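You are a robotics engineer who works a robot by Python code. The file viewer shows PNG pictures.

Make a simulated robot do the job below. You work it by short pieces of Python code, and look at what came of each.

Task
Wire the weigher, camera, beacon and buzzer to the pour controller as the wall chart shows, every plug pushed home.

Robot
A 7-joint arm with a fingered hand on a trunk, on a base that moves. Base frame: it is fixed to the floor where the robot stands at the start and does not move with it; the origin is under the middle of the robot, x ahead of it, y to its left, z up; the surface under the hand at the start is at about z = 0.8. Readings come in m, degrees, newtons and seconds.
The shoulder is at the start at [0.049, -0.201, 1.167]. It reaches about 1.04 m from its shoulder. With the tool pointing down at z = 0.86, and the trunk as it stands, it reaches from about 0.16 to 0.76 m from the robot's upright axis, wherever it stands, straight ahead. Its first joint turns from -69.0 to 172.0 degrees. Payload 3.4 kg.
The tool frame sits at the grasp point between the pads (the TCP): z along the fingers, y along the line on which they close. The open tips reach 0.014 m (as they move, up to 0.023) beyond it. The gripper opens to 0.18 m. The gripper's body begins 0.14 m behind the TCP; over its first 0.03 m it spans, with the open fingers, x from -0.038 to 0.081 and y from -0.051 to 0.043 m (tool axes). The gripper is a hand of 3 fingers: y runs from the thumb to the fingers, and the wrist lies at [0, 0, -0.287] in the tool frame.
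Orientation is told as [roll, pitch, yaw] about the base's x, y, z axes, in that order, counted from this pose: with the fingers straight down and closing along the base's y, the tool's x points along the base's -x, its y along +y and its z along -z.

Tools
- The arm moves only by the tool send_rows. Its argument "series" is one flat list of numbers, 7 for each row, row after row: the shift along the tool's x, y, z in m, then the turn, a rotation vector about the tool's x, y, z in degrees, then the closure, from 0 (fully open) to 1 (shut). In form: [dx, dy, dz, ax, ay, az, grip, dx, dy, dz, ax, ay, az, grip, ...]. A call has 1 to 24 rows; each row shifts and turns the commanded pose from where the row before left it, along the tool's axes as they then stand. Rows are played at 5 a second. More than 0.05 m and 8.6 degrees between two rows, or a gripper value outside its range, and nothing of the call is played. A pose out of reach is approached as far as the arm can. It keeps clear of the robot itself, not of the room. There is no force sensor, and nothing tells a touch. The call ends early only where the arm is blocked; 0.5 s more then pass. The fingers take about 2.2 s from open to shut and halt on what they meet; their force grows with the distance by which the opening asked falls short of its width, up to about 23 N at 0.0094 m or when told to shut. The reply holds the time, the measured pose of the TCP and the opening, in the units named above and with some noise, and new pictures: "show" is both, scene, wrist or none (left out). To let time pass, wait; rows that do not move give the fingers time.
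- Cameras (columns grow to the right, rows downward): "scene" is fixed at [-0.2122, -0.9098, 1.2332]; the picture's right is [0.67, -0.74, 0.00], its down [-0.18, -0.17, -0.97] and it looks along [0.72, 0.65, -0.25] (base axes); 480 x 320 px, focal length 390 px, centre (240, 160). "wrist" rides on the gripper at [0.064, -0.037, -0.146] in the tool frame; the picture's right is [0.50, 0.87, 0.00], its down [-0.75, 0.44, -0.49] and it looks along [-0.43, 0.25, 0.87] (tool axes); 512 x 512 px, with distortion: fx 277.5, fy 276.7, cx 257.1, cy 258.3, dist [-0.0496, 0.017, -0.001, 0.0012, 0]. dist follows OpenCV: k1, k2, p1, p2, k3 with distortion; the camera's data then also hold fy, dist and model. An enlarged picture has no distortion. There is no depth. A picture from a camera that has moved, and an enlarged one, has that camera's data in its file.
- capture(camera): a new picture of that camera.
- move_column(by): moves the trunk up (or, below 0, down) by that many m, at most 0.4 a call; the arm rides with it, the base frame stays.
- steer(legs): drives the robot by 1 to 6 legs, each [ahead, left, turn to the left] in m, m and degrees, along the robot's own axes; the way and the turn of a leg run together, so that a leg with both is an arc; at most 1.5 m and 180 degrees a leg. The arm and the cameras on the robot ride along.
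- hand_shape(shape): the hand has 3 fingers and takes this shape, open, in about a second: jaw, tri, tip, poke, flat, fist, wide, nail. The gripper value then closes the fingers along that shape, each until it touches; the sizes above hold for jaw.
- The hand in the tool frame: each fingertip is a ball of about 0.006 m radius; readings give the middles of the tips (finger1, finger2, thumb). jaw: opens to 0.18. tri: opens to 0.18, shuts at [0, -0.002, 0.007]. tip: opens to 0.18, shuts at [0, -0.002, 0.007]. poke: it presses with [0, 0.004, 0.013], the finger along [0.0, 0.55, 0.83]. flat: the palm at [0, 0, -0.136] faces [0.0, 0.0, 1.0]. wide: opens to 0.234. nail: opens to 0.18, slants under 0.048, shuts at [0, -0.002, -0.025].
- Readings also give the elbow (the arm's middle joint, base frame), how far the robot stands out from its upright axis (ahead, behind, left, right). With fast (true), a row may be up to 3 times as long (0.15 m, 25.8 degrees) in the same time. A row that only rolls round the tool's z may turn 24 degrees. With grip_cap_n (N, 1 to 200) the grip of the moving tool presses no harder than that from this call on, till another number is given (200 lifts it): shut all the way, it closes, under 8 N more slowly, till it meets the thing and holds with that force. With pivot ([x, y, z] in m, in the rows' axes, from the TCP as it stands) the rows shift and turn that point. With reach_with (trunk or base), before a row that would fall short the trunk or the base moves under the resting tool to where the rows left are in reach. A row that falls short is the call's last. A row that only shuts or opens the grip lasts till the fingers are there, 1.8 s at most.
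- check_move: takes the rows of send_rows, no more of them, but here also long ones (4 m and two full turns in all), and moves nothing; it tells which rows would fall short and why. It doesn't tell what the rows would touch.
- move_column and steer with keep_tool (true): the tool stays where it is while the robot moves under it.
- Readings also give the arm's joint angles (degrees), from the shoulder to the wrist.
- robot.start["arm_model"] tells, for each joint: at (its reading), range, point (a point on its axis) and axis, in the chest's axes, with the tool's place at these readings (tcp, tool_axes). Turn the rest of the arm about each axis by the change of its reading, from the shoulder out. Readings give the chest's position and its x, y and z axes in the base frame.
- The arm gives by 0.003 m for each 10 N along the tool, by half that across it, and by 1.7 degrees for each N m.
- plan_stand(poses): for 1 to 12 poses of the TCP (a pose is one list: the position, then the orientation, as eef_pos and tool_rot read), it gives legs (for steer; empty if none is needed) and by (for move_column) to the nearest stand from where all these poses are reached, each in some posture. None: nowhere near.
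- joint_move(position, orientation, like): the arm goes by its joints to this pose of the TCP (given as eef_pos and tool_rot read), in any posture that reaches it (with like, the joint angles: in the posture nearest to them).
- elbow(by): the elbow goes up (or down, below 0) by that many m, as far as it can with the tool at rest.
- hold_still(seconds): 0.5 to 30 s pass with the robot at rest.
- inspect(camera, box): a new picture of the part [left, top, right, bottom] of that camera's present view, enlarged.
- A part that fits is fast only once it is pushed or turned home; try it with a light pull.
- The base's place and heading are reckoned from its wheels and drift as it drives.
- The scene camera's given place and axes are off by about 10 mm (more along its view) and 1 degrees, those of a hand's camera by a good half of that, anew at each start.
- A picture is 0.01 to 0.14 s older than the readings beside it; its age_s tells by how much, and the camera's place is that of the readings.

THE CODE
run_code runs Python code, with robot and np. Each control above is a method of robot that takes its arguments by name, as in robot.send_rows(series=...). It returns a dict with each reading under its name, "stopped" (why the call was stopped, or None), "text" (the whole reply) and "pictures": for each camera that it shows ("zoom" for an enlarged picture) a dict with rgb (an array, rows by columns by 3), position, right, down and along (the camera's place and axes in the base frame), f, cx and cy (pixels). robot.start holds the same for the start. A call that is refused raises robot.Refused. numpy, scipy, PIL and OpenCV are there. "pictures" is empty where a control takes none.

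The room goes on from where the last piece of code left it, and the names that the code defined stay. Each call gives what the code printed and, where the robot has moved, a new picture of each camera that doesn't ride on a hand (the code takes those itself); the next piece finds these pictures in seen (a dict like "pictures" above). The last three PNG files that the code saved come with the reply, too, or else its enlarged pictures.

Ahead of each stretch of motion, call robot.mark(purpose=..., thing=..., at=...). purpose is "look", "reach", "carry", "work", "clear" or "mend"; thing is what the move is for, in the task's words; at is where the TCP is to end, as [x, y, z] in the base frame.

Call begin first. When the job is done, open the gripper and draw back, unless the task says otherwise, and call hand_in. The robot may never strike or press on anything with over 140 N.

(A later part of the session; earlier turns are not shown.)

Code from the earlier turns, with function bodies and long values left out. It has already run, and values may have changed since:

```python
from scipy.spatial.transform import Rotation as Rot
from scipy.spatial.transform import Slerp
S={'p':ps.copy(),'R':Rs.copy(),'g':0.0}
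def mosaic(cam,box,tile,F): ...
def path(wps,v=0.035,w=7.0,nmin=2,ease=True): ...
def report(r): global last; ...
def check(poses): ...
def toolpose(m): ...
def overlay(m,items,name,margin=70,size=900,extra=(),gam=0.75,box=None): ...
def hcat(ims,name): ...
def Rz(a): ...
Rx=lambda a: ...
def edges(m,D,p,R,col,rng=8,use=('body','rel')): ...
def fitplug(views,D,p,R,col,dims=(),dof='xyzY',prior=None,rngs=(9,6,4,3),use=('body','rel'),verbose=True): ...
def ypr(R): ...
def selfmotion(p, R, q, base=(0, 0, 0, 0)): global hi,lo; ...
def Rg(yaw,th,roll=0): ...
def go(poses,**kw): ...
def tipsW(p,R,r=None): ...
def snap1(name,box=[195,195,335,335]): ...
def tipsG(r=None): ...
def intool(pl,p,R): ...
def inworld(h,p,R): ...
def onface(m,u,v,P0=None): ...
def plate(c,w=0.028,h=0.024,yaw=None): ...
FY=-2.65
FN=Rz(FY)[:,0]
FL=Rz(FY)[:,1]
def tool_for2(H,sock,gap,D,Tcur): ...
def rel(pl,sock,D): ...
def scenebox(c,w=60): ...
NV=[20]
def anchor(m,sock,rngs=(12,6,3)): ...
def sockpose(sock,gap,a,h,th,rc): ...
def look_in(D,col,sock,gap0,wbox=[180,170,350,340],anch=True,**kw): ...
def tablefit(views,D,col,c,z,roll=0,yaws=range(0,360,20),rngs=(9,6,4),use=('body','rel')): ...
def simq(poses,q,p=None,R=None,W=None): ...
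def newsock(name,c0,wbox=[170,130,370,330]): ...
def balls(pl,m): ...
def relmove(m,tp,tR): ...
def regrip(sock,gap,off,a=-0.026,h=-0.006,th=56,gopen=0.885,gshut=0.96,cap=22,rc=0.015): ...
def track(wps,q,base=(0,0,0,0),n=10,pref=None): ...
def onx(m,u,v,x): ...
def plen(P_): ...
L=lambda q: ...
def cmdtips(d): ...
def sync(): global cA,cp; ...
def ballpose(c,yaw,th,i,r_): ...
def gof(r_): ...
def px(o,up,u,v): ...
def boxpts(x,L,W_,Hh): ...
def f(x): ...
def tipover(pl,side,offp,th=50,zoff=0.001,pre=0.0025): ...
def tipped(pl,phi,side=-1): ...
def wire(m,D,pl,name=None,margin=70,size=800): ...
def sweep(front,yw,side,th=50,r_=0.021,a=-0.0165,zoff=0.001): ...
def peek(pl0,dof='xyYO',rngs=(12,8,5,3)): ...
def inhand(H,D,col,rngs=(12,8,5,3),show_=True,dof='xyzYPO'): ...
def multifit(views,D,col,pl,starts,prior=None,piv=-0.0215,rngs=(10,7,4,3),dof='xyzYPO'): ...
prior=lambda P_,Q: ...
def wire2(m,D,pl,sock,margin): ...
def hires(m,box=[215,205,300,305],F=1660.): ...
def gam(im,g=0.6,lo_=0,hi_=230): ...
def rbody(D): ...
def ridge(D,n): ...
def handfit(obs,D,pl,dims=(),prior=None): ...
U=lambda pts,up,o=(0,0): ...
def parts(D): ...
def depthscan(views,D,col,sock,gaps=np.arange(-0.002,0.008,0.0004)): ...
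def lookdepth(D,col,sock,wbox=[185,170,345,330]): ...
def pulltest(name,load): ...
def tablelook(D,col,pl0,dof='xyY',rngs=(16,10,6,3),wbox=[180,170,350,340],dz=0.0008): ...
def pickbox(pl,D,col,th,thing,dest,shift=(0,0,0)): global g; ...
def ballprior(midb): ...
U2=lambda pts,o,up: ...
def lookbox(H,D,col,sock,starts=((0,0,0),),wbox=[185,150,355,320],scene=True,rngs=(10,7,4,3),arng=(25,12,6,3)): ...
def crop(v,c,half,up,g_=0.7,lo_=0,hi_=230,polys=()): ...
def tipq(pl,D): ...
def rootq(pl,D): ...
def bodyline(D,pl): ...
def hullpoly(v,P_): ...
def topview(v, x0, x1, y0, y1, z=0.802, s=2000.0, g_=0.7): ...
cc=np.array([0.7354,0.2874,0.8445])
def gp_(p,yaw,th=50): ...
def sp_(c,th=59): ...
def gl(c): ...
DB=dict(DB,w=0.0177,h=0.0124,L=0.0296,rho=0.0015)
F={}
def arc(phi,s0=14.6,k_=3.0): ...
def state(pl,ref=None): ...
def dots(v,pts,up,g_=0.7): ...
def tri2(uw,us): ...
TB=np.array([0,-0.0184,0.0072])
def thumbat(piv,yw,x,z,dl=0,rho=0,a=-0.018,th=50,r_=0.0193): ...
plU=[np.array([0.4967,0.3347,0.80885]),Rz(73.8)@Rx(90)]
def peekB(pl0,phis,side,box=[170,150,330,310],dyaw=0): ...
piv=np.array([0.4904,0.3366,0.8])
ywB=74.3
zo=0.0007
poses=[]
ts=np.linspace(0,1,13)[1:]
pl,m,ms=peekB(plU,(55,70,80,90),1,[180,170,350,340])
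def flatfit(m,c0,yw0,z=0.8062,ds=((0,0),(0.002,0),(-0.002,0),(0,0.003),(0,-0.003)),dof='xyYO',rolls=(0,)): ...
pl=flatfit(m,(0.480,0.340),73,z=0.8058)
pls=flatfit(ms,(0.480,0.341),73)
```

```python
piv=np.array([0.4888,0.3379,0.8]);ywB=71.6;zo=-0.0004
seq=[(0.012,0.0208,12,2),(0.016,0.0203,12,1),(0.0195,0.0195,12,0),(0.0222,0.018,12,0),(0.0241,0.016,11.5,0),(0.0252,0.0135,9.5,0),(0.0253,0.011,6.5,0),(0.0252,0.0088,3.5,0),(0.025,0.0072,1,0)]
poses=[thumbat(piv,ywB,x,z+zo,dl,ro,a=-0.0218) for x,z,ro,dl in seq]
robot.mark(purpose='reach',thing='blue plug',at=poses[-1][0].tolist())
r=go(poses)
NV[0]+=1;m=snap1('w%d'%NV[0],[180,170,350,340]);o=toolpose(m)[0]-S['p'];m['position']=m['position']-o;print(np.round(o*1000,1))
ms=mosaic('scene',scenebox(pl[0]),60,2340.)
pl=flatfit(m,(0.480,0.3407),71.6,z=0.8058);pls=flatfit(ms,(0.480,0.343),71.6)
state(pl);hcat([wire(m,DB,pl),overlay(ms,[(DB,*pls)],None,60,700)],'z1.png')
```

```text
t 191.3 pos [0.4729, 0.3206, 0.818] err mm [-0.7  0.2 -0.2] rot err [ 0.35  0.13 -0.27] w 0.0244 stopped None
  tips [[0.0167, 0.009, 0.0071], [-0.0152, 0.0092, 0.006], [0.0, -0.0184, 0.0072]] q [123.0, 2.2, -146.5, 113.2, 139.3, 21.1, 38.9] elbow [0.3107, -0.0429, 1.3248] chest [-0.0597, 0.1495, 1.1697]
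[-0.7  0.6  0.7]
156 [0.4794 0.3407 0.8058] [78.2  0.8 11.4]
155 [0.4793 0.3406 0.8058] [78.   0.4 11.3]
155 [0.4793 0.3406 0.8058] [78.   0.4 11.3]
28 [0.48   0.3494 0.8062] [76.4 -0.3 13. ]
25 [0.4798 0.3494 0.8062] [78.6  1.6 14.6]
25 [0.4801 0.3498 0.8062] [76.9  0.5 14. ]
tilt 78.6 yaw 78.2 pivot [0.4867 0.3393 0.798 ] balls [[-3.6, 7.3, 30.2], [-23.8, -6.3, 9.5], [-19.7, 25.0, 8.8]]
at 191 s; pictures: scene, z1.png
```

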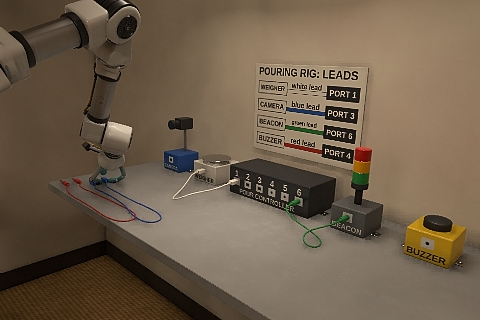

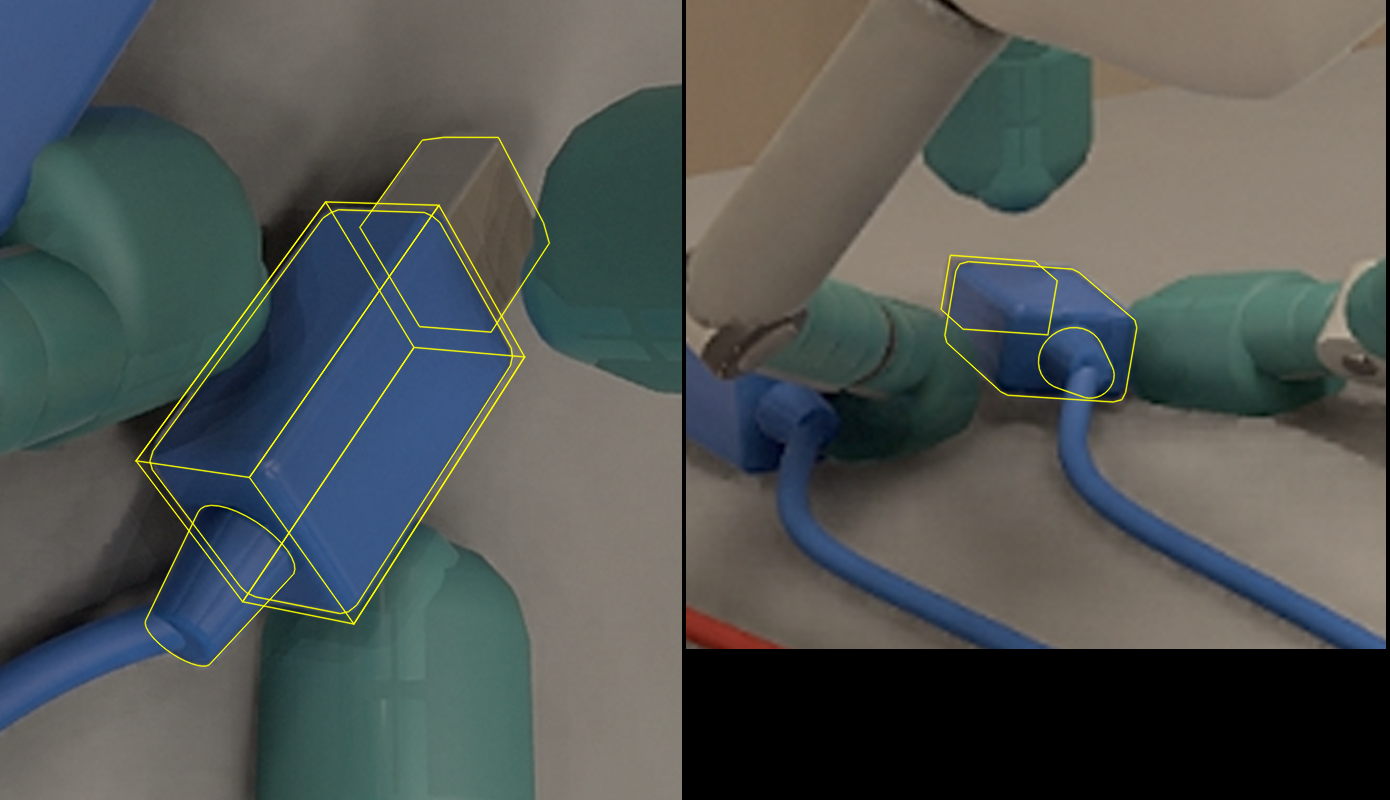

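```python
pl=flatfit(m,(0.479,0.340),78,z=0.8077,rolls=(11,),dof='xyYOP');pls=flatfit(ms,(0.479,0.343),78,z=0.8079,rolls=(11,))
state(pl);_,*plz=fitplug([m],DB,*pl,'blue',dof='xyzYOP',use=('body','rel','pin'),rngs=(4,3));state(plz)
tw=tipsW(S['p'],S['R']);print('in plug frame',np.round((tw-plz[0])@plz[1]*1000,1).tolist())
print(last['joint angles'],last["joints allow a turn about the tool's z of"])
mA=snap1('wA',[120,120,260,260]);mA['position']=m['position'];print(flatfit(mA,F['bA'][0],82,z=0.80885,rolls=(90,)))
wire(mA,DB,F['bA'],'z2.png');hcat([wire(m,DB,plz),overlay(ms,[(DB,*pls)],None,60,700)],'z1.png')
```

```text
151 [0.4779 0.3392 0.8077] [76.3 -2.4 12.9]
150 [0.4779 0.3392 0.8077] [76.2 -2.5 12.9]
150 [0.4779 0.3392 0.8077] [76.3 -2.4 12.8]
27 [0.4774 0.3446 0.8079] [76.6 -0.  13.5]
27 [0.4773 0.3446 0.8079] [76.7 -0.  13.5]
27 [0.4773 0.3446 0.8079] [76.8  0.  13.6]
tilt 77.1 yaw 76.3 pivot [0.4848 0.3372 0.7997] balls [[-1.4, 5.8, 28.5], [-21.2, -8.4, 7.8], [-18.1, 23.0, 7.1]]
fit n [186] med 0.34 p [0.4784 0.3397 0.807 ] yaw 76.6 pitch(up) -1.8 roll 12.8 {}
tilt 77.2 yaw 76.6 pivot [0.4854 0.3378 0.799 ] balls [[-2.0, 6.3, 29.2], [-21.9, -7.8, 8.5], [-18.6, 23.5, 7.8]]
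in plug frame [[-2.9, 3.7, 20.8], [-22.1, -14.7, 3.1], [-18.8, 15.7, -4.4]]
[123.0, 2.2, -146.5, 113.2, 139.3, 21.1, 38.9] [160.0, -210.0]
186 [0.4346 0.344  0.8088] [84.3  0.  91.4]
31 [0.4386 0.3436 0.8088] [86.9  0.1 92.6]
29 [0.4386 0.3437 0.8088] [86.9  0.  92.3]
[array([0.4346, 0.344 , 0.8088]), array([[ 0.0995,  0.0242,  0.9947],
       [ 0.995 , -0.003 , -0.0994],
       [ 0.0006,  0.9997, -0.0244]])]
z2.png origin 181 139 up 1.79
at 191 s; pictures: z2.png, z1.png
```

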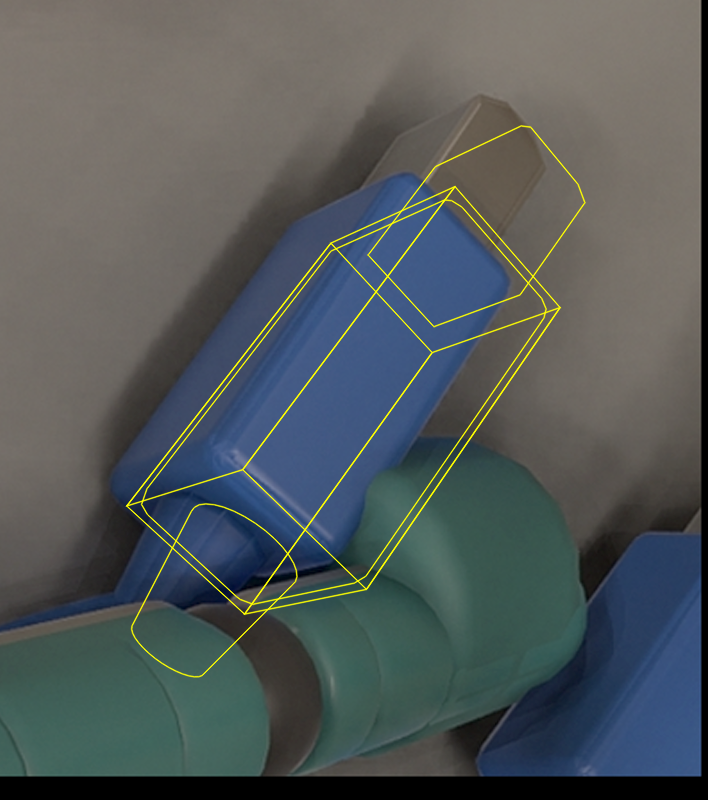

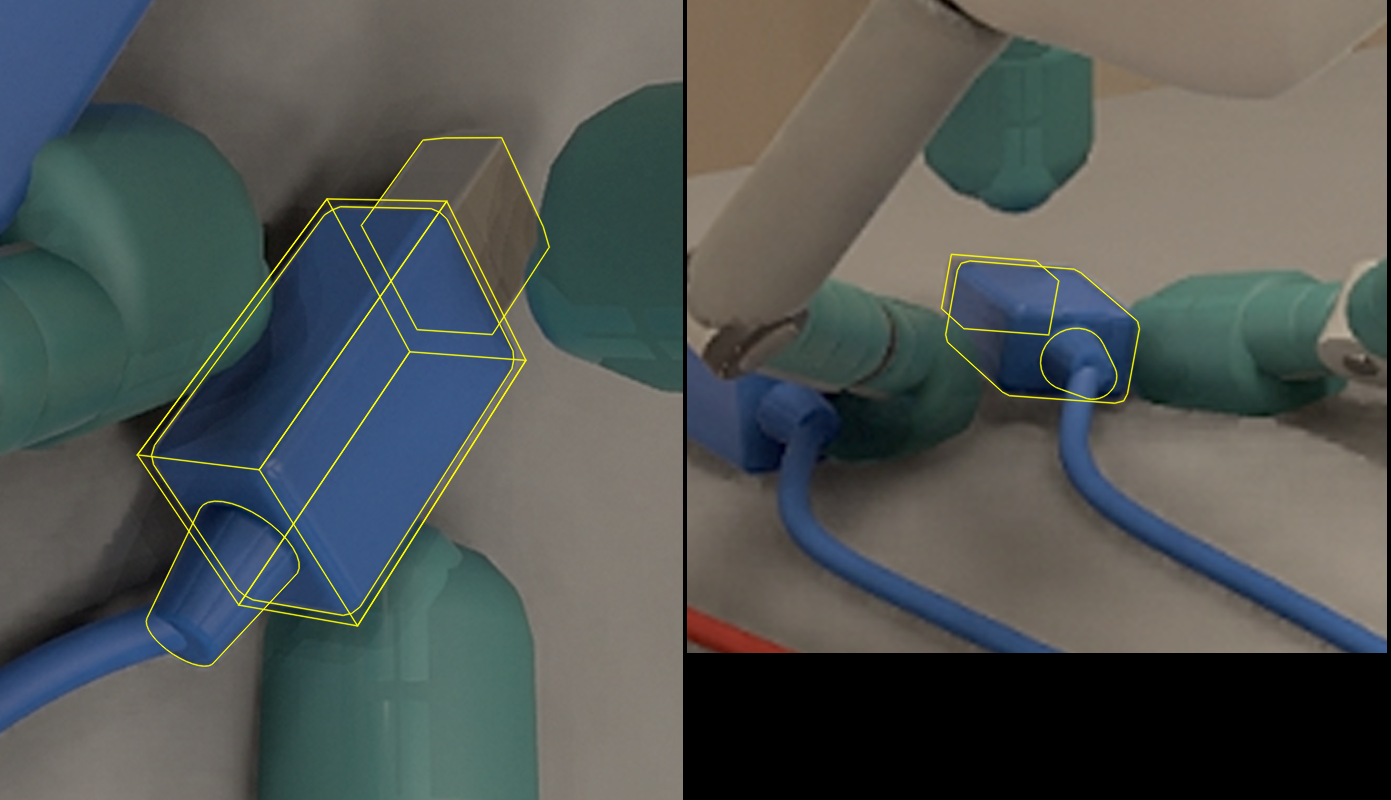

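```python
plg=[(plz[0]+pl[0])/2,plz[1]]
T=Rg(76.2,50,10.5);f2=np.array([-0.0165,0.0088,0.0069])
c2=plg[0]+plg[1]@[-0.0218,-0.0146,0.0008];print(c2,S['p']+S['R']@f2)
tp=c2-T@f2;print(np.round((tp+T@TB-plg[0])@plg[1]*1000,1),tp+T@TB,tp-S['p'])
g=0.96
poses=path([(tp,T,S['g'])],v=0.002,w=4,ease=False)+[(tp,T,gof(0.016)),(tp,T,g),(tp,T,g)]
print(check(poses))
for q_,pts in simq(poses,last['joint angles']): print(np.round(q_),np.round(pts[3],2))
```

```text
[0.4871 0.3149 0.8056] [0.4882 0.3144 0.8059]
[-21.1  17.2  -0.1] [0.457  0.323  0.8117] [ 0.0007 -0.0013  0.0021]
every row is in reach
[ 120.    7. -143.  112.  132.   14.   42.] [ 0.32 -0.08  1.3 ]
[ 115.   14. -137.  110.  125.    6.   45.] [ 0.32 -0.12  1.27]
[ 108.   21. -127.  107.  119.   -5.   45.] [ 0.32 -0.16  1.23]
[ 108.   21. -127.  107.  119.   -5.   45.] [ 0.32 -0.16  1.23]
[ 108.   21. -127.  107.  119.   -5.   45.] [ 0.32 -0.16  1.23]
[ 108.   21. -127.  107.  119.   -5.   45.] [ 0.32 -0.16  1.23]
at 191 s; pictures: scene
```

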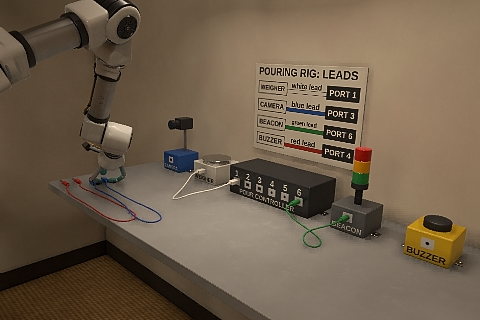

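```python
tp=tp+[0,0,0.0003]
poses=path([(tp,T,S['g'])],v=0.002,w=2.5,ease=False)+[(tp,T,gof(0.016)),(tp,T,g),(tp,T,g)]
robot.mark(purpose='reach',thing='blue plug',at=tp.tolist())
r=go(poses,grip_cap_n=6);tipsG()
NV[0]+=1;m=snap1('w%d'%NV[0],[180,170,350,340]);o=toolpose(m)[0]-S['p'];m['position']=m['position']-o;print(np.round(o*1000,1))
ms=mosaic('scene',scenebox(pl[0]),60,2340.)
pl=flatfit(m,plg[0],76.5,z=0.8075,rolls=(12,20),dof='xyzYOP');state(pl)
tw=tipsW(S['p'],S['R']);print('in plug frame',np.round((tw-pl[0])@pl[1]*1000,1).tolist())
hcat([wire(m,DB,pl),overlay(ms,[(DB,pl[0]+[-0.001,0.004,0],pl[1])],None,60,700)],'z1.png')
```

```text
t 194.2 pos [0.4748, 0.3188, 0.8221] err mm [ 0.5 -0.3  1.5] rot err [ 0.16 -0.23  0.04] w 0.0213 stopped None
  tips [[0.0076, 0.0039, 0.0042], [-0.0119, 0.0085, 0.0065], [0.0003, -0.0159, 0.0065]] q [108.5, 20.5, -127.9, 107.5, 119.5, -4.5, 44.8] elbow [0.3218, -0.1606, 1.2342] chest [-0.0589, 0.149, 1.1703]
   r [ 8.5 14.6 15.9] z [4.2 6.5 6.5] tang [-0.4 -1.4  0.3]
[-0.  -0.2 -0. ]
87 [0.475  0.3394 0.81  ] [78.1 -6.8  1.4]
85 [0.475  0.3394 0.81  ] [78.1 -6.9  1.6]
85 [0.475  0.3394 0.81  ] [78.1 -6.8  1.6]
tilt 88.6 yaw 78.1 pivot [0.4834 0.3369 0.8036] balls [[-10.6, 4.6, 20.9], [-18.6, -6.3, 5.9], [-18.7, 20.7, 9.7]]
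in plug frame [[-13.0, -3.8, 13.1], [-19.2, -15.1, -2.4], [-19.8, 12.0, 0.7]]
at 194 s; pictures: scene, z1.png
```

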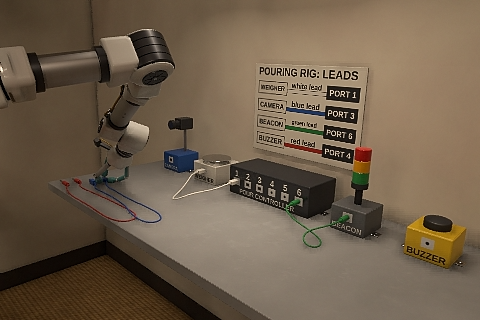

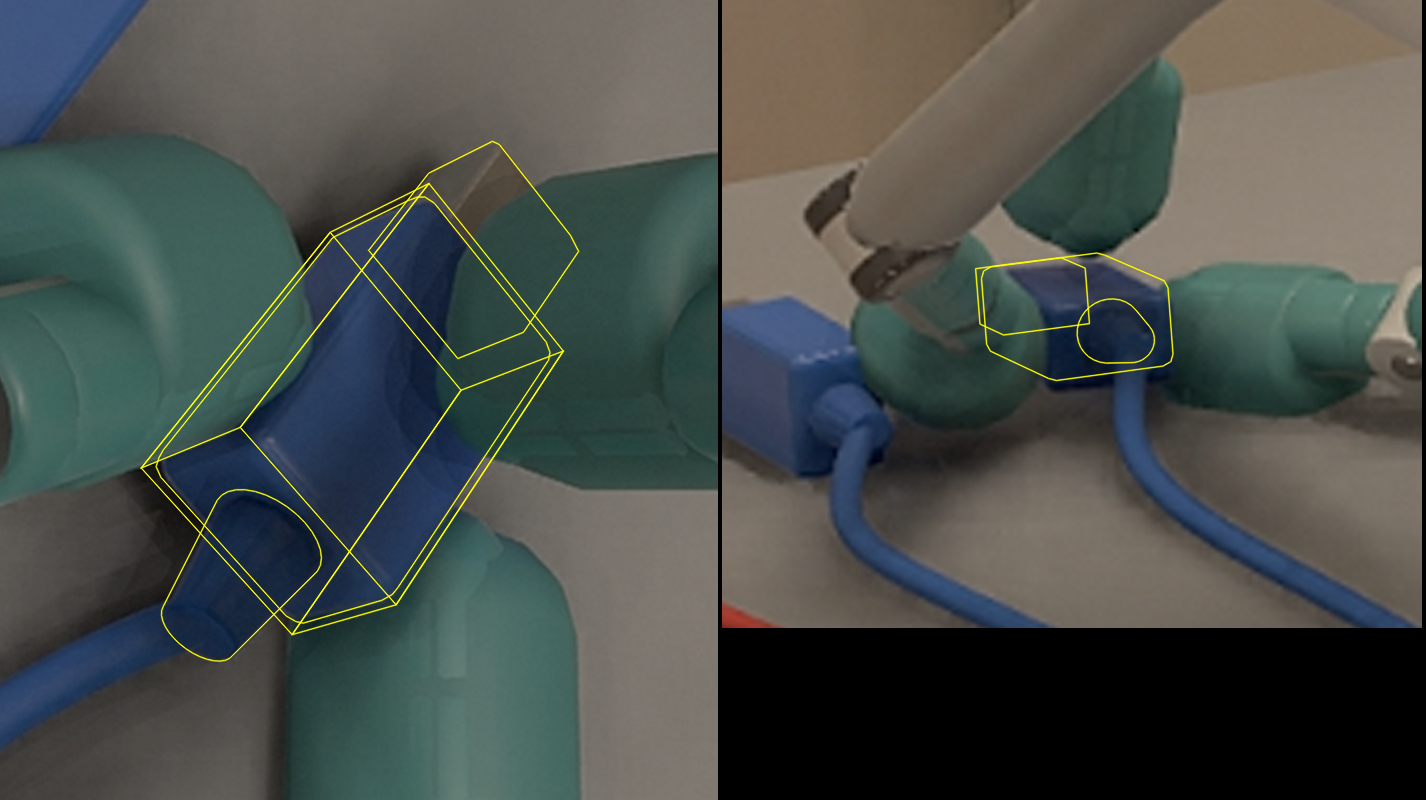

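```python
H=intool(pl,S['p'],S['R']);p0=S['p'].copy();T=S['R'].copy()
robot.mark(purpose='carry',thing='blue plug to the camera socket',at=(cc-FN*0.05).tolist())
r=go(path([(p0+[0.003,-0.001,0.012],T,g)],v=0.005));tipsG()
r=go(path([(p0+[0.009,-0.003,0.024],T,g)],v=0.004),grip_cap_n=18);tipsG()
def handlook(H,D,col,off,starts=((0,0,0),(0,-5,0),(0,0,5),(0,-5,5),(-4,-3,0),(4,-3,0)),scene=True):
    NV[0]+=1;m=snap1('w%d'%NV[0],[190,180,345,335]);o=toolpose(m)[0]-S['p'];m['position']=m['position']-o+off;p,R=toolpose(m)
    pl=inworld(H,p,R);ms=mosaic('scene',scenebox(pl[0]),60,2340.);tw=tipsW(p,R);midb=(tw[1]+tw[2])/2
    pl=multifit([m,ms] if scene else [m],D,col,pl,starts,ballprior(midb),rngs=(10,7,4,3));print('  balls',np.round((tw-pl[0])@pl[1]*1000,1).tolist())
    hcat([wire(m,D,pl),overlay(ms,[(D,*pl)],None,60,700)],'z1.png');return intool(pl,p,R),pl,m,ms
H,pl,m,ms=handlook(H,DB,'blue',np.array([-0.001,0.003,0.0005]))
```

```text
t 195.7 pos [0.4778, 0.3184, 0.8327] err mm [0.5 0.3 0.1] rot err [ 0.16 -0.23  0.04] w 0.0197 stopped None
  tips [[0.0053, 0.0034, 0.0031], [-0.0105, 0.0079, 0.0073], [0.0003, -0.0159, 0.0065]] q [108.8, 21.5, -126.5, 107.6, 119.4, -6.3, 45.0] elbow [0.3201, -0.1636, 1.2355] chest [-0.0589, 0.149, 1.1703]
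   r [ 6.3 13.1 15.9] z [3.1 7.3 6.5] tang [ 0.3 -1.6  0.3]
t 197.3 pos [0.4839, 0.3155, 0.8436] err mm [ 0.6 -0.6 -1. ] rot err [ 0.16 -0.23  0.04] w 0.0192 stopped None
  tips [[0.0008, 0.0004, 0.0019], [-0.0105, 0.0079, 0.0073], [0.0008, -0.0148, 0.0058]] q [108.7, 22.8, -124.4, 107.3, 119.3, -9.0, 44.8] elbow [0.3176, -0.1751, 1.2341] chest [-0.0589, 0.1489, 1.1703]
   r [ 0.9 13.1 14.8] z [1.9 7.3 5.8] tang [-0.1 -1.6  0.8]
  n 99 [0.4842 0.341  0.8293] [80.5 -9.7  7.4]
  n 99 [0.4842 0.341  0.8293] [80.5 -9.7  7.4]
  n 99 [0.4842 0.341  0.8292] [80.5 -9.7  7.5]
  n 99 [0.4842 0.341  0.8293] [80.5 -9.7  7.5]
  balls [[-22.2, -0.2, 11.9], [-21.0, -11.9, 3.2], [-22.0, 13.4, 4.2]]
at 197 s; pictures: scene, z1.png
```

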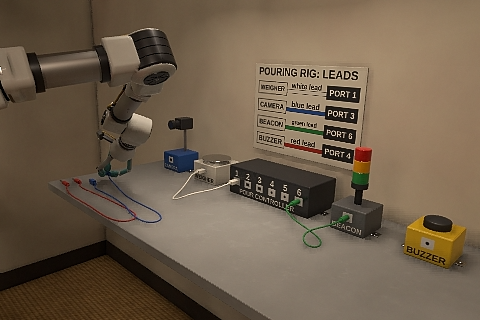

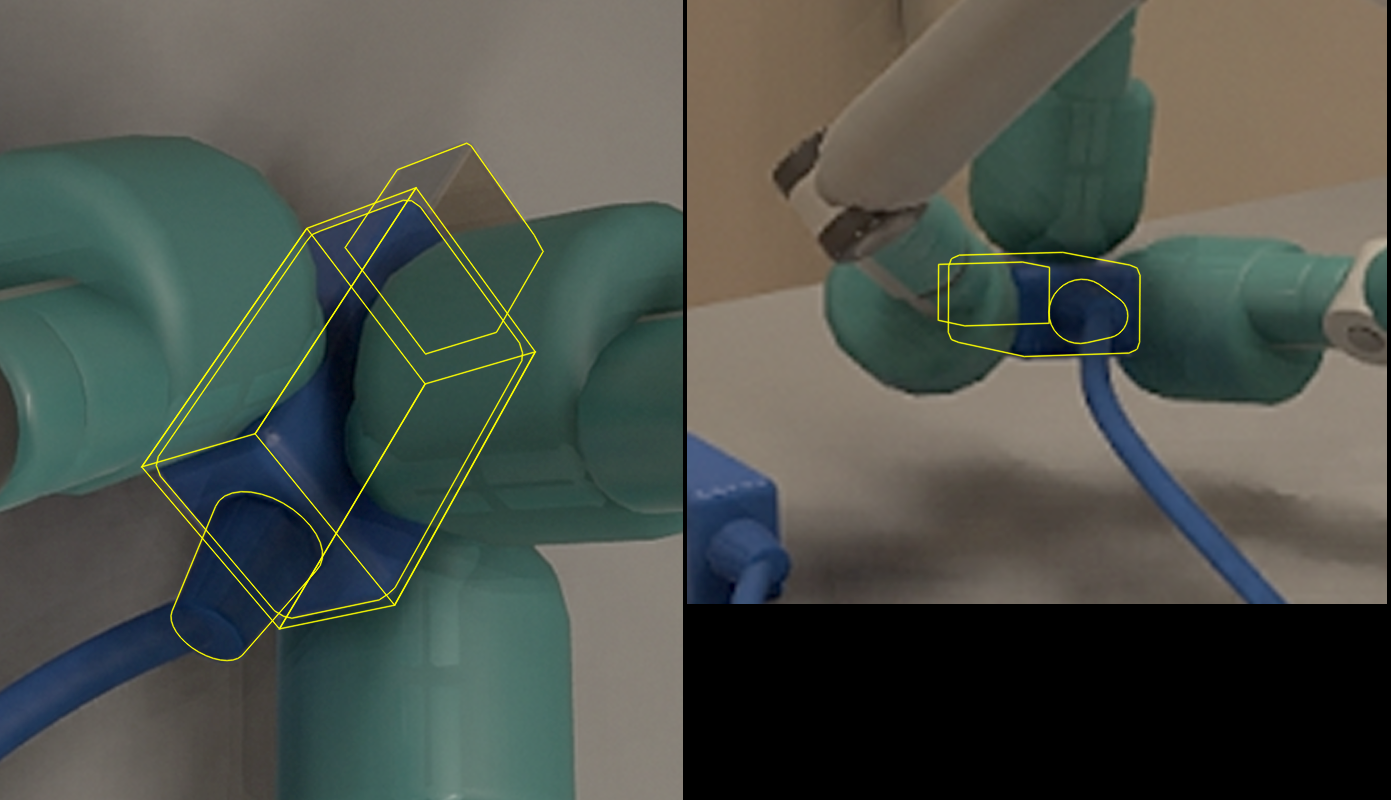

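```python
cc=np.array([0.7354,0.2872,0.8445]);off=np.array([-0.001,0.003,0.0005])
tp,tR=tool_for2(H,cc,0.016,DB,S['R']);tp=tp-off;print(tp,np.round(Rz(-FY)@tR[:,2],3))
sl=Slerp([0,1],Rot.from_matrix([S['R'],tR]));p0=S['p'].copy()
poses=path([(p0+(tp-p0)*0.35+[0,0,0.012],sl(0.45).as_matrix(),g),(tp-FN*0.03+[0,0,0.004],sl(0.95).as_matrix(),g),(tp,tR,g)],v=0.02,w=5.5)
print(len(poses),check(poses))
for q_,pts in simq(poses,last['joint angles'])[::2]: print(np.round(q_),np.round(pts[3],2),np.round(pts[5],2))
```

```text
[0.6837 0.2864 0.856 ] [ 0.87  -0.007 -0.493]
18 every row is in reach
[ 111.   21. -128.  108.  120.   -5.   48.] [ 0.32 -0.16  1.25] [0.46 0.1  1.03]
[ 123.    9. -143.  111.  133.   14.   52.] [ 0.31 -0.09  1.32] [0.43 0.1  1.03]
[ 129.   -2. -149.  112.  150.   25.   51.] [ 0.29 -0.02  1.35] [0.41 0.11 1.03]
[ 132.  -12. -151.  111.  167.   32.   52.] [0.27 0.04 1.37] [0.39 0.13 1.03]
[ 134.  -21. -153.  108.  184.   36.   53.] [0.25 0.1  1.36] [0.37 0.17 1.03]
[ 135.  -32. -156.  101.  203.   36.   54.] [0.22 0.16 1.35] [0.37 0.2  1.02]
[ 135.  -42. -163.   91.  224.   30.   51.] [0.19 0.21 1.32] [0.37 0.24 1.01]
[ 131.  -49. -174.   80.  251.   23.   38.] [0.18 0.24 1.29] [0.4  0.28 1.01]
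[ 125.  -46. -178.   70.  267.   25.   20.] [0.2  0.23 1.27] [0.42 0.3  1.  ]
at 197 s; pictures: scene
```

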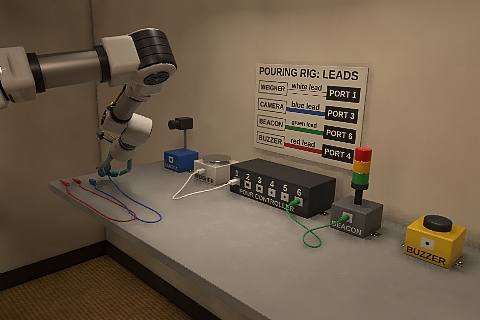

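```python
br=selfmotion(S['p'],S['R'],last['joint angles'])
for q_,e_,sv_ in br:
    if 1.0<e_[2]<1.22 and q_[5]<0:
        o_=simq(poses,q_);Q_=np.array([a for a,_ in o_]);print(q_,e_,sv_,'-> end',np.round(o_[-1][0]),np.round(o_[-1][1][3],2),'min elbow z %.2f'%min(b[3][2] for _,b in o_),'max step',np.abs(np.diff(Q_,axis=0)).max().round())
```

```text
[ 105.   26. -120.  107.  109.  -13.   52.] [ 0.31 -0.19  1.21] 0.037 -> end [ 123.  -49. -188.   67.  279.   19.   14.] [0.2  0.24 1.26] min elbow z 1.21 max step 20.0
[ 100.   28. -115.  108.  101.  -17.   57.] [ 0.31 -0.2   1.18] 0.036 -> end [ 69.   3. -91.  80.   3. -80. 156.] [ 0.3  -0.04  0.99] min elbow z 0.99 max step 23.0
[  94.   30. -107.  108.   94.  -23.   59.] [ 0.3  -0.22  1.14] 0.043 -> end [ 69.   2. -89.  80.   3. -80. 154.] [ 0.3  -0.03  0.99] min elbow z 0.99 max step 16.0
[ 87.  32. -99. 108.  89. -30.  60.] [ 0.3  -0.22  1.11] 0.054 -> end [ 64.   3. -84.  79.  -2. -79. 150.] [ 0.29 -0.04  0.97] min elbow z 0.96 max step 14.0
[ 79.  32. -90. 108.  86. -37.  59.] [ 0.29 -0.23  1.07] 0.066 -> end [ 59.   1. -79.  79.  -7. -79. 146.] [ 0.27 -0.02  0.94] min elbow z 0.93 max step 12.0
[ 72.  31. -81. 108.  82. -43.  58.] [ 0.28 -0.22  1.03] 0.077 -> end [ 57.  -1. -75.  77. -10. -79. 143.] [ 0.26 -0.01  0.93] min elbow z 0.92 max step 10.0
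at 197 s; pictures: none, as the robot has not moved
```

```python
r=robot.elbow(by=-0.115);report(r);tipsG()
o_=simq(poses,last['joint angles']);print(np.round(o_[-1][0]),np.round(o_[-1][1][3],2))
ok=o_[-1][0][5]<-50 and abs(o_[-1][0][6])<165 and last['gripper_width']>0.015
if ok:
    r=go(poses);tipsG()
    H,pl,m,ms=lookbox(H,DB,'blue',cc,starts=((0,0,0),(0,-4,0),(0,4,0),(3,0,0),(-3,0,0)))
```

```text
t 198.9 pos [0.4834, 0.3153, 0.8439] err mm [ 0.1 -0.8 -0.7] rot err [ 0.24 -0.13  0.11] w 0.0192 stopped None
  tips [[0.0008, 0.0004, 0.0019], [-0.0116, 0.0072, 0.007], [0.0008, -0.0148, 0.0058]] q [88.1, 31.6, -100.3, 108.9, 88.8, -28.5, 60.9] elbow [0.2978, -0.2246, 1.1136] chest [-0.0574, 0.1494, 1.1659]
   r [ 0.9 13.7 14.8] z [1.9 7.  5.8] tang [-0.1 -0.4  0.8]
[ 65.   2. -86.  80.  -1. -80. 151.] [ 0.29 -0.03  0.97]
t 203.1 pos [0.6836, 0.2851, 0.8557] err mm [-0.1 -1.3 -0.3] rot err [ 0.05 -0.14 -0.03] w 0.0187 stopped None
  tips [[0.0004, 0.0013, 0.0017], [-0.0106, 0.0069, 0.0066], [0.0008, -0.0148, 0.0058]] q [64.8, 2.5, -85.4, 80.0, -1.6, -80.0, 151.3] elbow [0.2913, -0.0305, 0.9729] chest [-0.058, 0.1498, 1.1677]
   r [ 1.4 12.6 14.8] z [1.7 6.6 5.8] tang [ 0.9 -0.7  0.8]
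anchor shift mm [-0.51  3.74 -1.76] edges [30 17 30 30] med 0.02
view 79 anchored-cmd [-0.81  2.11 -1.35]
predicted: tip in -15.7 left -0.8 up -1.7 | body gap 28.2 | dyaw 0.0 pitch 0.2 roll 0.2
  n 94 [0.7058 0.2886 0.8437] [-3.6 -0.9  0.3]
  n 94 [0.7058 0.2886 0.8437] [-3.6 -0.9  0.3]
  n 94 [0.7058 0.2886 0.8437] [-3.6 -0.9  0.4]
  n 94 [0.7058 0.2886 0.8437] [-3.6 -0.9  0.4]
   fitted: tip in -17.1 left -0.2 up -1.0 | body gap 29.6 | dyaw -0.9 pitch -0.9 roll 0.3
  balls [[-21.1, -2.4, 10.7], [-20.3, -12.3, 1.8], [-20.9, 12.2, 2.8]]
at 203 s; pictures: scene, z1.png
```

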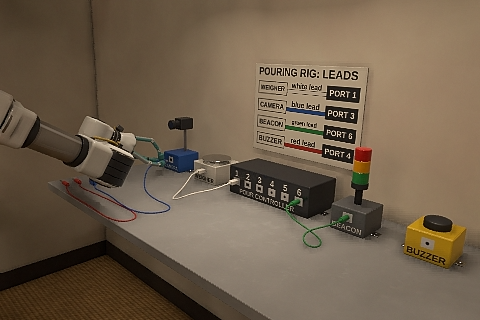

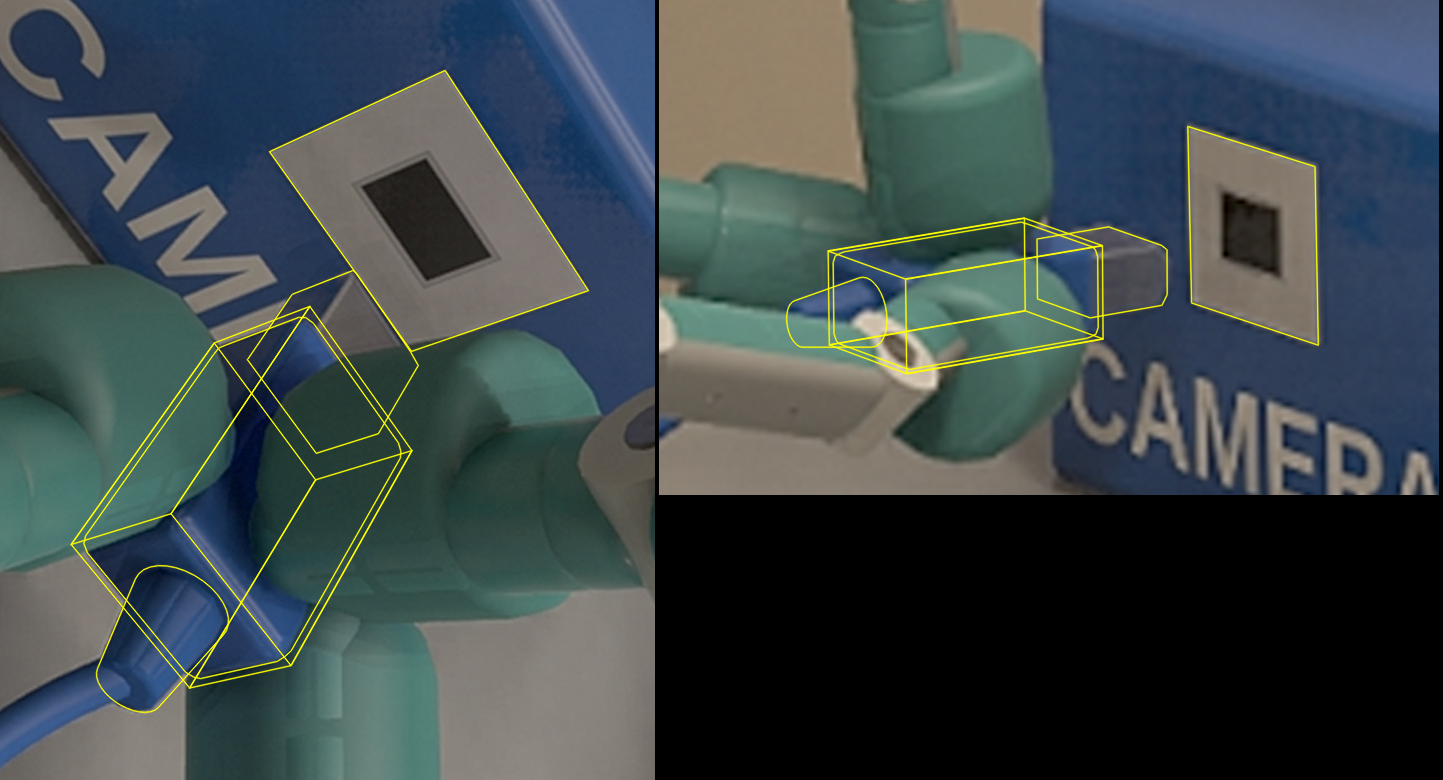

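```python
tp,tR=relmove(m,*tool_for2(H,cc,0.002,DB,toolpose(m)[1]))
robot.mark(purpose='work',thing='blue plug into the camera socket',at=tp.tolist())
r=go(path([(tp,tR,g)],v=0.005,w=2))
H,pl,m,ms=lookbox(H,DB,'blue',cc,rngs=(6,4,3),arng=(12,6,3))
def tipview(m,ms,pl,D,sock,hw=0.013,hh=0.009,name='z2.png'):
    z=hires(m,[222,170,307,255]);hole=plate(sock,hw,hh);po=[(hole,(255,0,0)),(tipq(pl,D),(255,255,0))]
    a,oa=crop(z,sock-FN*0.004,125,3,0.7,10,190,po);c,oc=crop(ms,sock-FN*0.005,40,9,0.7,10,200,po);hcat([a,c],name);return z,oa,oc
z,oa,oc=tipview(m,ms,pl,DB,cc)
```

```text
t 204.8 pos [0.6988, 0.2844, 0.8566] err mm [ 0.2 -1.   0.1] rot err [ 0.24 -0.1   0.18] w 0.0188 stopped None
  tips [[0.0011, 0.0004, 0.0022], [-0.0106, 0.0069, 0.0066], [0.0008, -0.0148, 0.0058]] q [65.3, 2.5, -85.3, 77.6, -1.9, -76.8, 150.6] elbow [0.2909, -0.0331, 0.9759] chest [-0.0579, 0.1499, 1.1677]
anchor shift mm [-0.24  2.58 -0.75] edges [22  0 17 30] med 0.07
view 80 anchored-cmd [-0.42  2.29 -0.95]
predicted: tip in -1.6 left 0.2 up 0.3 | body gap 14.1 | dyaw 0.1 pitch -0.1 roll -0.0
  n 88 [0.7215 0.2882 0.8449] [-2.1 -0.1 -0.2]
   fitted: tip in -1.5 left 0.4 up 0.4 | body gap 14.0 | dyaw 0.5 pitch -0.1 roll -0.2
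  balls [[-20.8, -1.3, 10.6], [-20.6, -12.2, 1.7], [-20.9, 12.3, 2.8]]
at 205 s; pictures: scene, z1.png, z2.png
```

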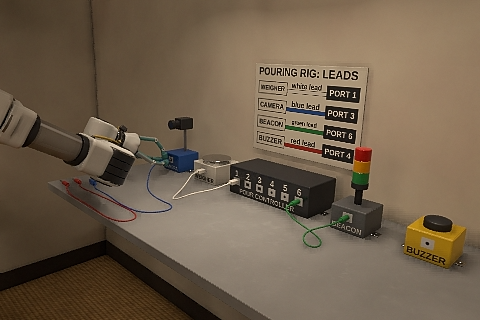

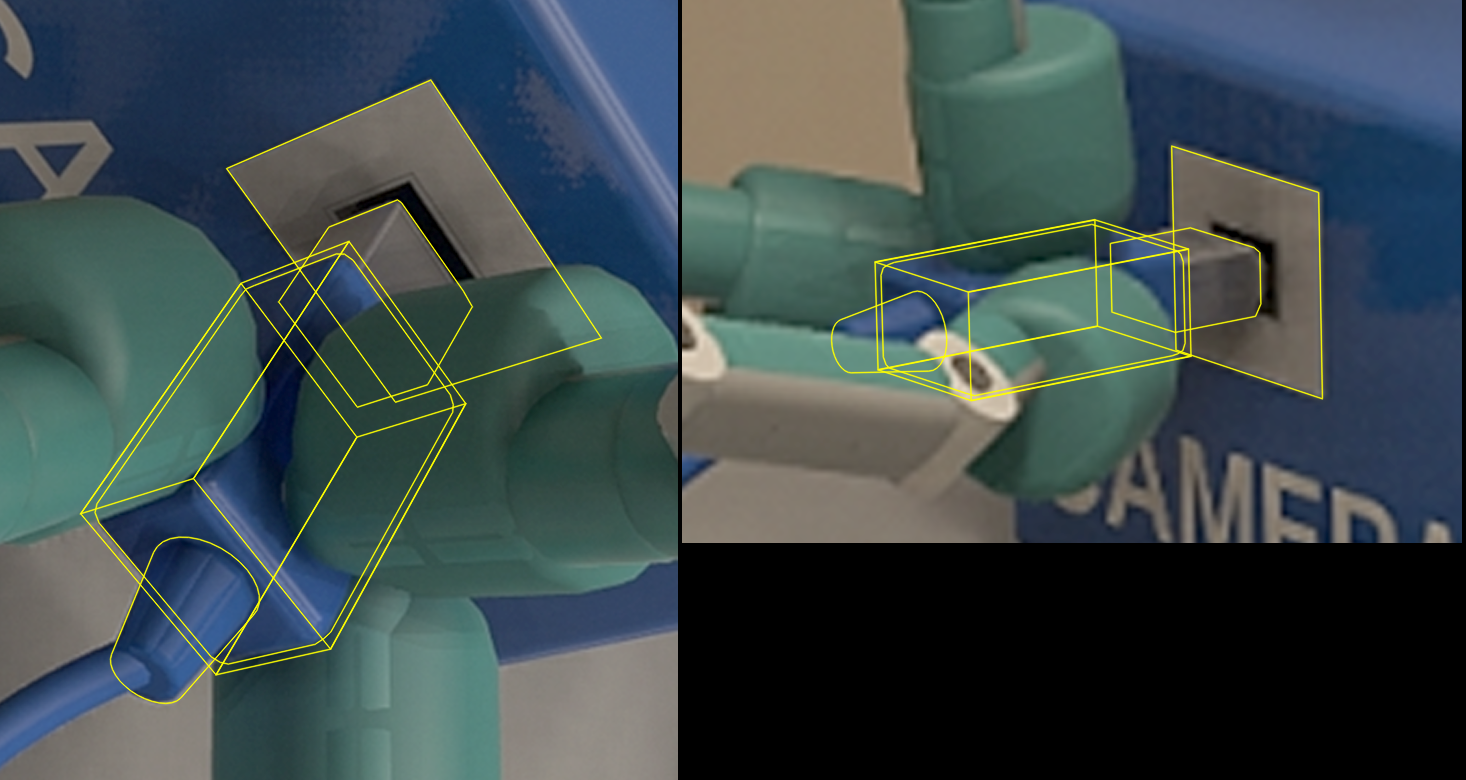

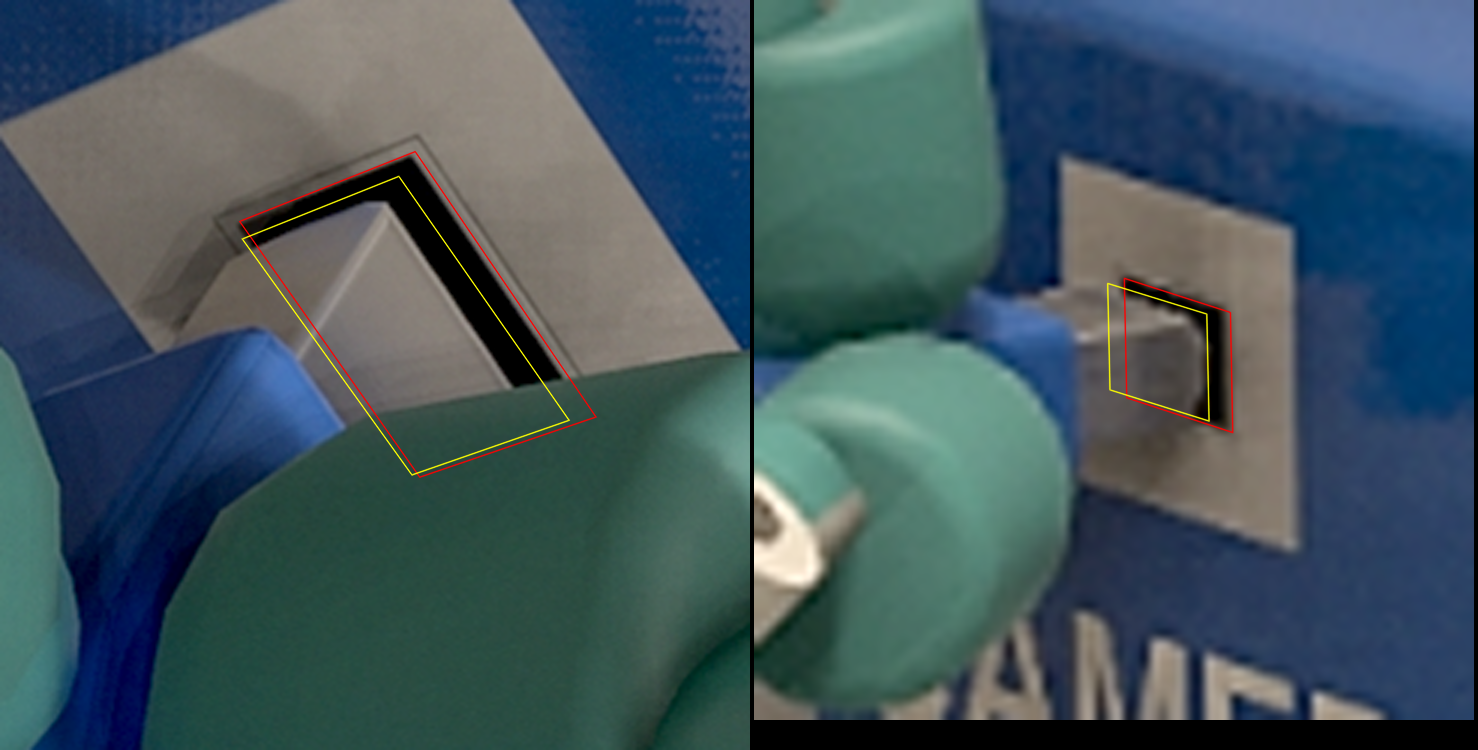

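```python
p0=S['p']-FL*0.0003+[0,0,-0.0002]
robot.mark(purpose='work',thing='blue plug into the camera socket',at=(p0+FN*0.019).tolist())
r=go([(p0+FN*d,S['R'],g) for d in(0.001,0.0025,0.0042,0.006,0.0075,0.0085)],grip_cap_n=22);tipsG()
H,pl,m,ms=lookbox(H,DB,'blue',cc,rngs=(8,5,3),arng=(12,6,3))
```

```text
t 206.6 pos [0.7069, 0.2841, 0.8572] err mm [-0.2 -0.6  0.9] rot err [ 0.13 -0.07  0.  ] w 0.0196 stopped None
  tips [[-0.0001, 0.0013, 0.0023], [-0.0106, 0.0069, 0.0066], [-0.0003, -0.0145, 0.0047]] q [65.6, 2.0, -85.0, 75.8, -1.6, -75.6, 150.2] elbow [0.291, -0.0301, 0.9769] chest [-0.0586, 0.1514, 1.1691]
   r [ 1.3 12.6 14.5] z [2.3 6.6 4.7] tang [ 1.2 -0.7 -0.3]
anchor shift mm [-0.06  0.2  -0.99] edges [20  0  3 13] med 0.12
view 81 anchored-cmd [-0.4  -0.65 -1.65]
predicted: tip in 7.2 left -2.9 up -0.5 | body gap 5.3 | dyaw 0.4 pitch -0.1 roll -0.2
  n 76 [0.7275 0.2849 0.845 ] [-4.  -2.3  0.8]
   fitted: tip in 4.7 left -2.9 up -0.0 | body gap 7.8 | dyaw -1.3 pitch -2.3 roll 0.8
  balls [[-18.7, -3.4, 8.3], [-17.7, -13.1, 0.3], [-20.2, 10.6, 0.7]]
at 207 s; pictures: scene, z1.png
```

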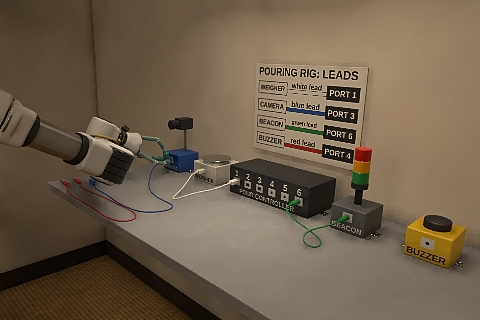

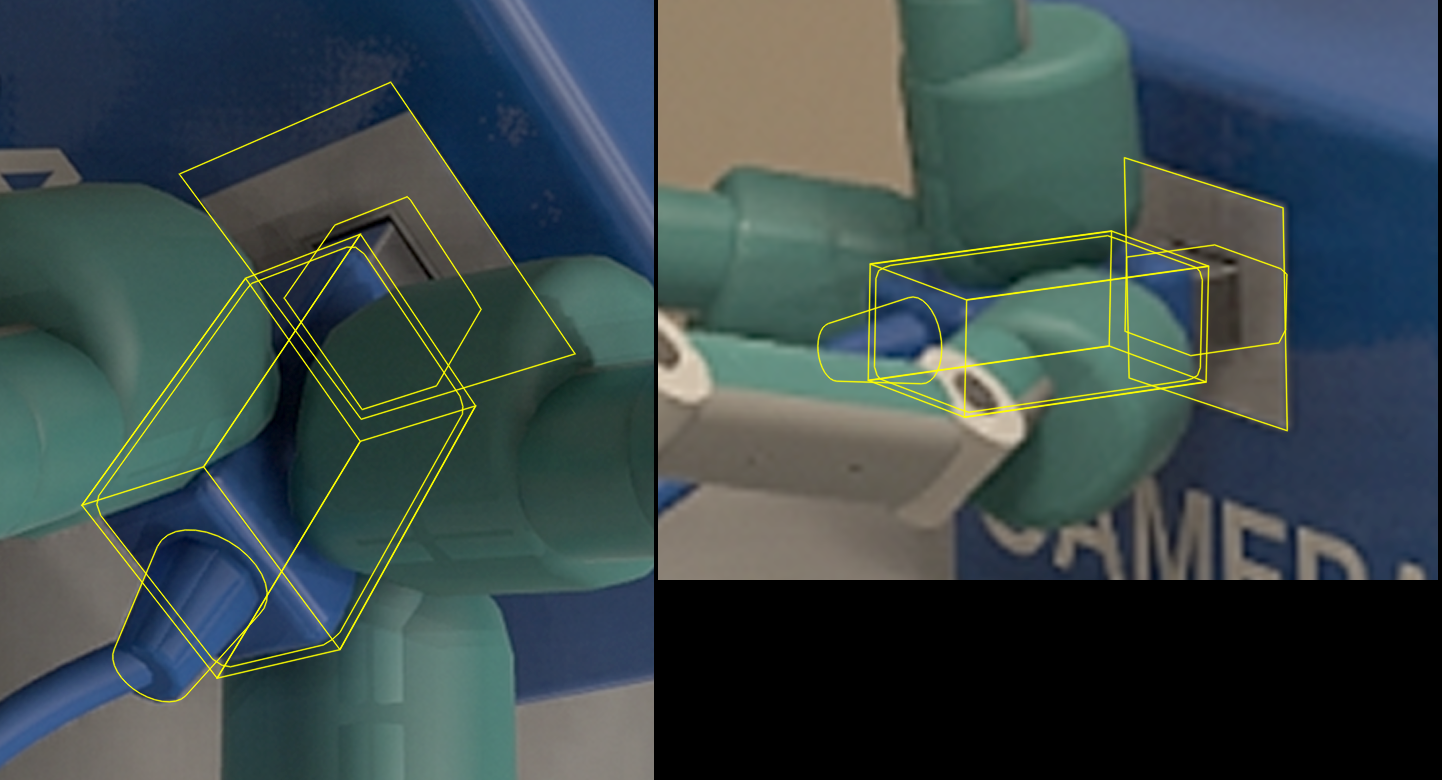

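```python
def reanchor(m,sock,off,rngs=(14,8,4)):
    m['position']=m['position']-(toolpose(m)[0]-m['cmd'][0])+off;anchor(m,sock,rngs);print('anchored-cmd',np.round((toolpose(m)[0]-m['cmd'][0])*1000,2))
def refit(m,ms,pl,D,col,sock,starts=((0,0,0),)):
    p,R=toolpose(m);tw=tipsW(p,R);midb=(tw[1]+tw[2])/2
    pl=multifit([m,ms],D,col,pl,starts,ballprior(midb),rngs=(10,6,4,3));rel(pl,sock,D);print('  balls',np.round((tw-pl[0])@pl[1]*1000,1).tolist())
    hcat([wire2(m,D,pl,sock,40),wire2(ms,D,pl,sock,25)],'z1.png');return pl
reanchor(m,cc,np.array([-0.0012,0.0023,-0.0005]))
pl=refit(m,ms,[cc-FN*0.007,Rz(FY)],DB,'blue',cc,((0,0,0),(0,-3,0),(0,3,0)))
```

```text
anchor shift mm [-0.03  0.27 -0.4 ] edges [17  0  5 30] med 0.03
anchored-cmd [-1.23  2.57 -0.9 ]
  n 61 [0.7284 0.2872 0.8443] [-3.2 -0.5  0.7]
  n 61 [0.7284 0.2872 0.8443] [-3.2 -0.4  0.6]
  n 61 [0.7284 0.2872 0.8444] [-3.2 -0.4  0.5]
tip in 5.5 left -0.5 up -0.3 | body gap 7.0 | dyaw -0.6 pitch -0.5 roll 0.7
  balls [[-20.3, -2.3, 10.2], [-19.7, -12.0, 2.2], [-21.8, 11.7, 2.7]]
at 207 s; pictures: z1.png
```

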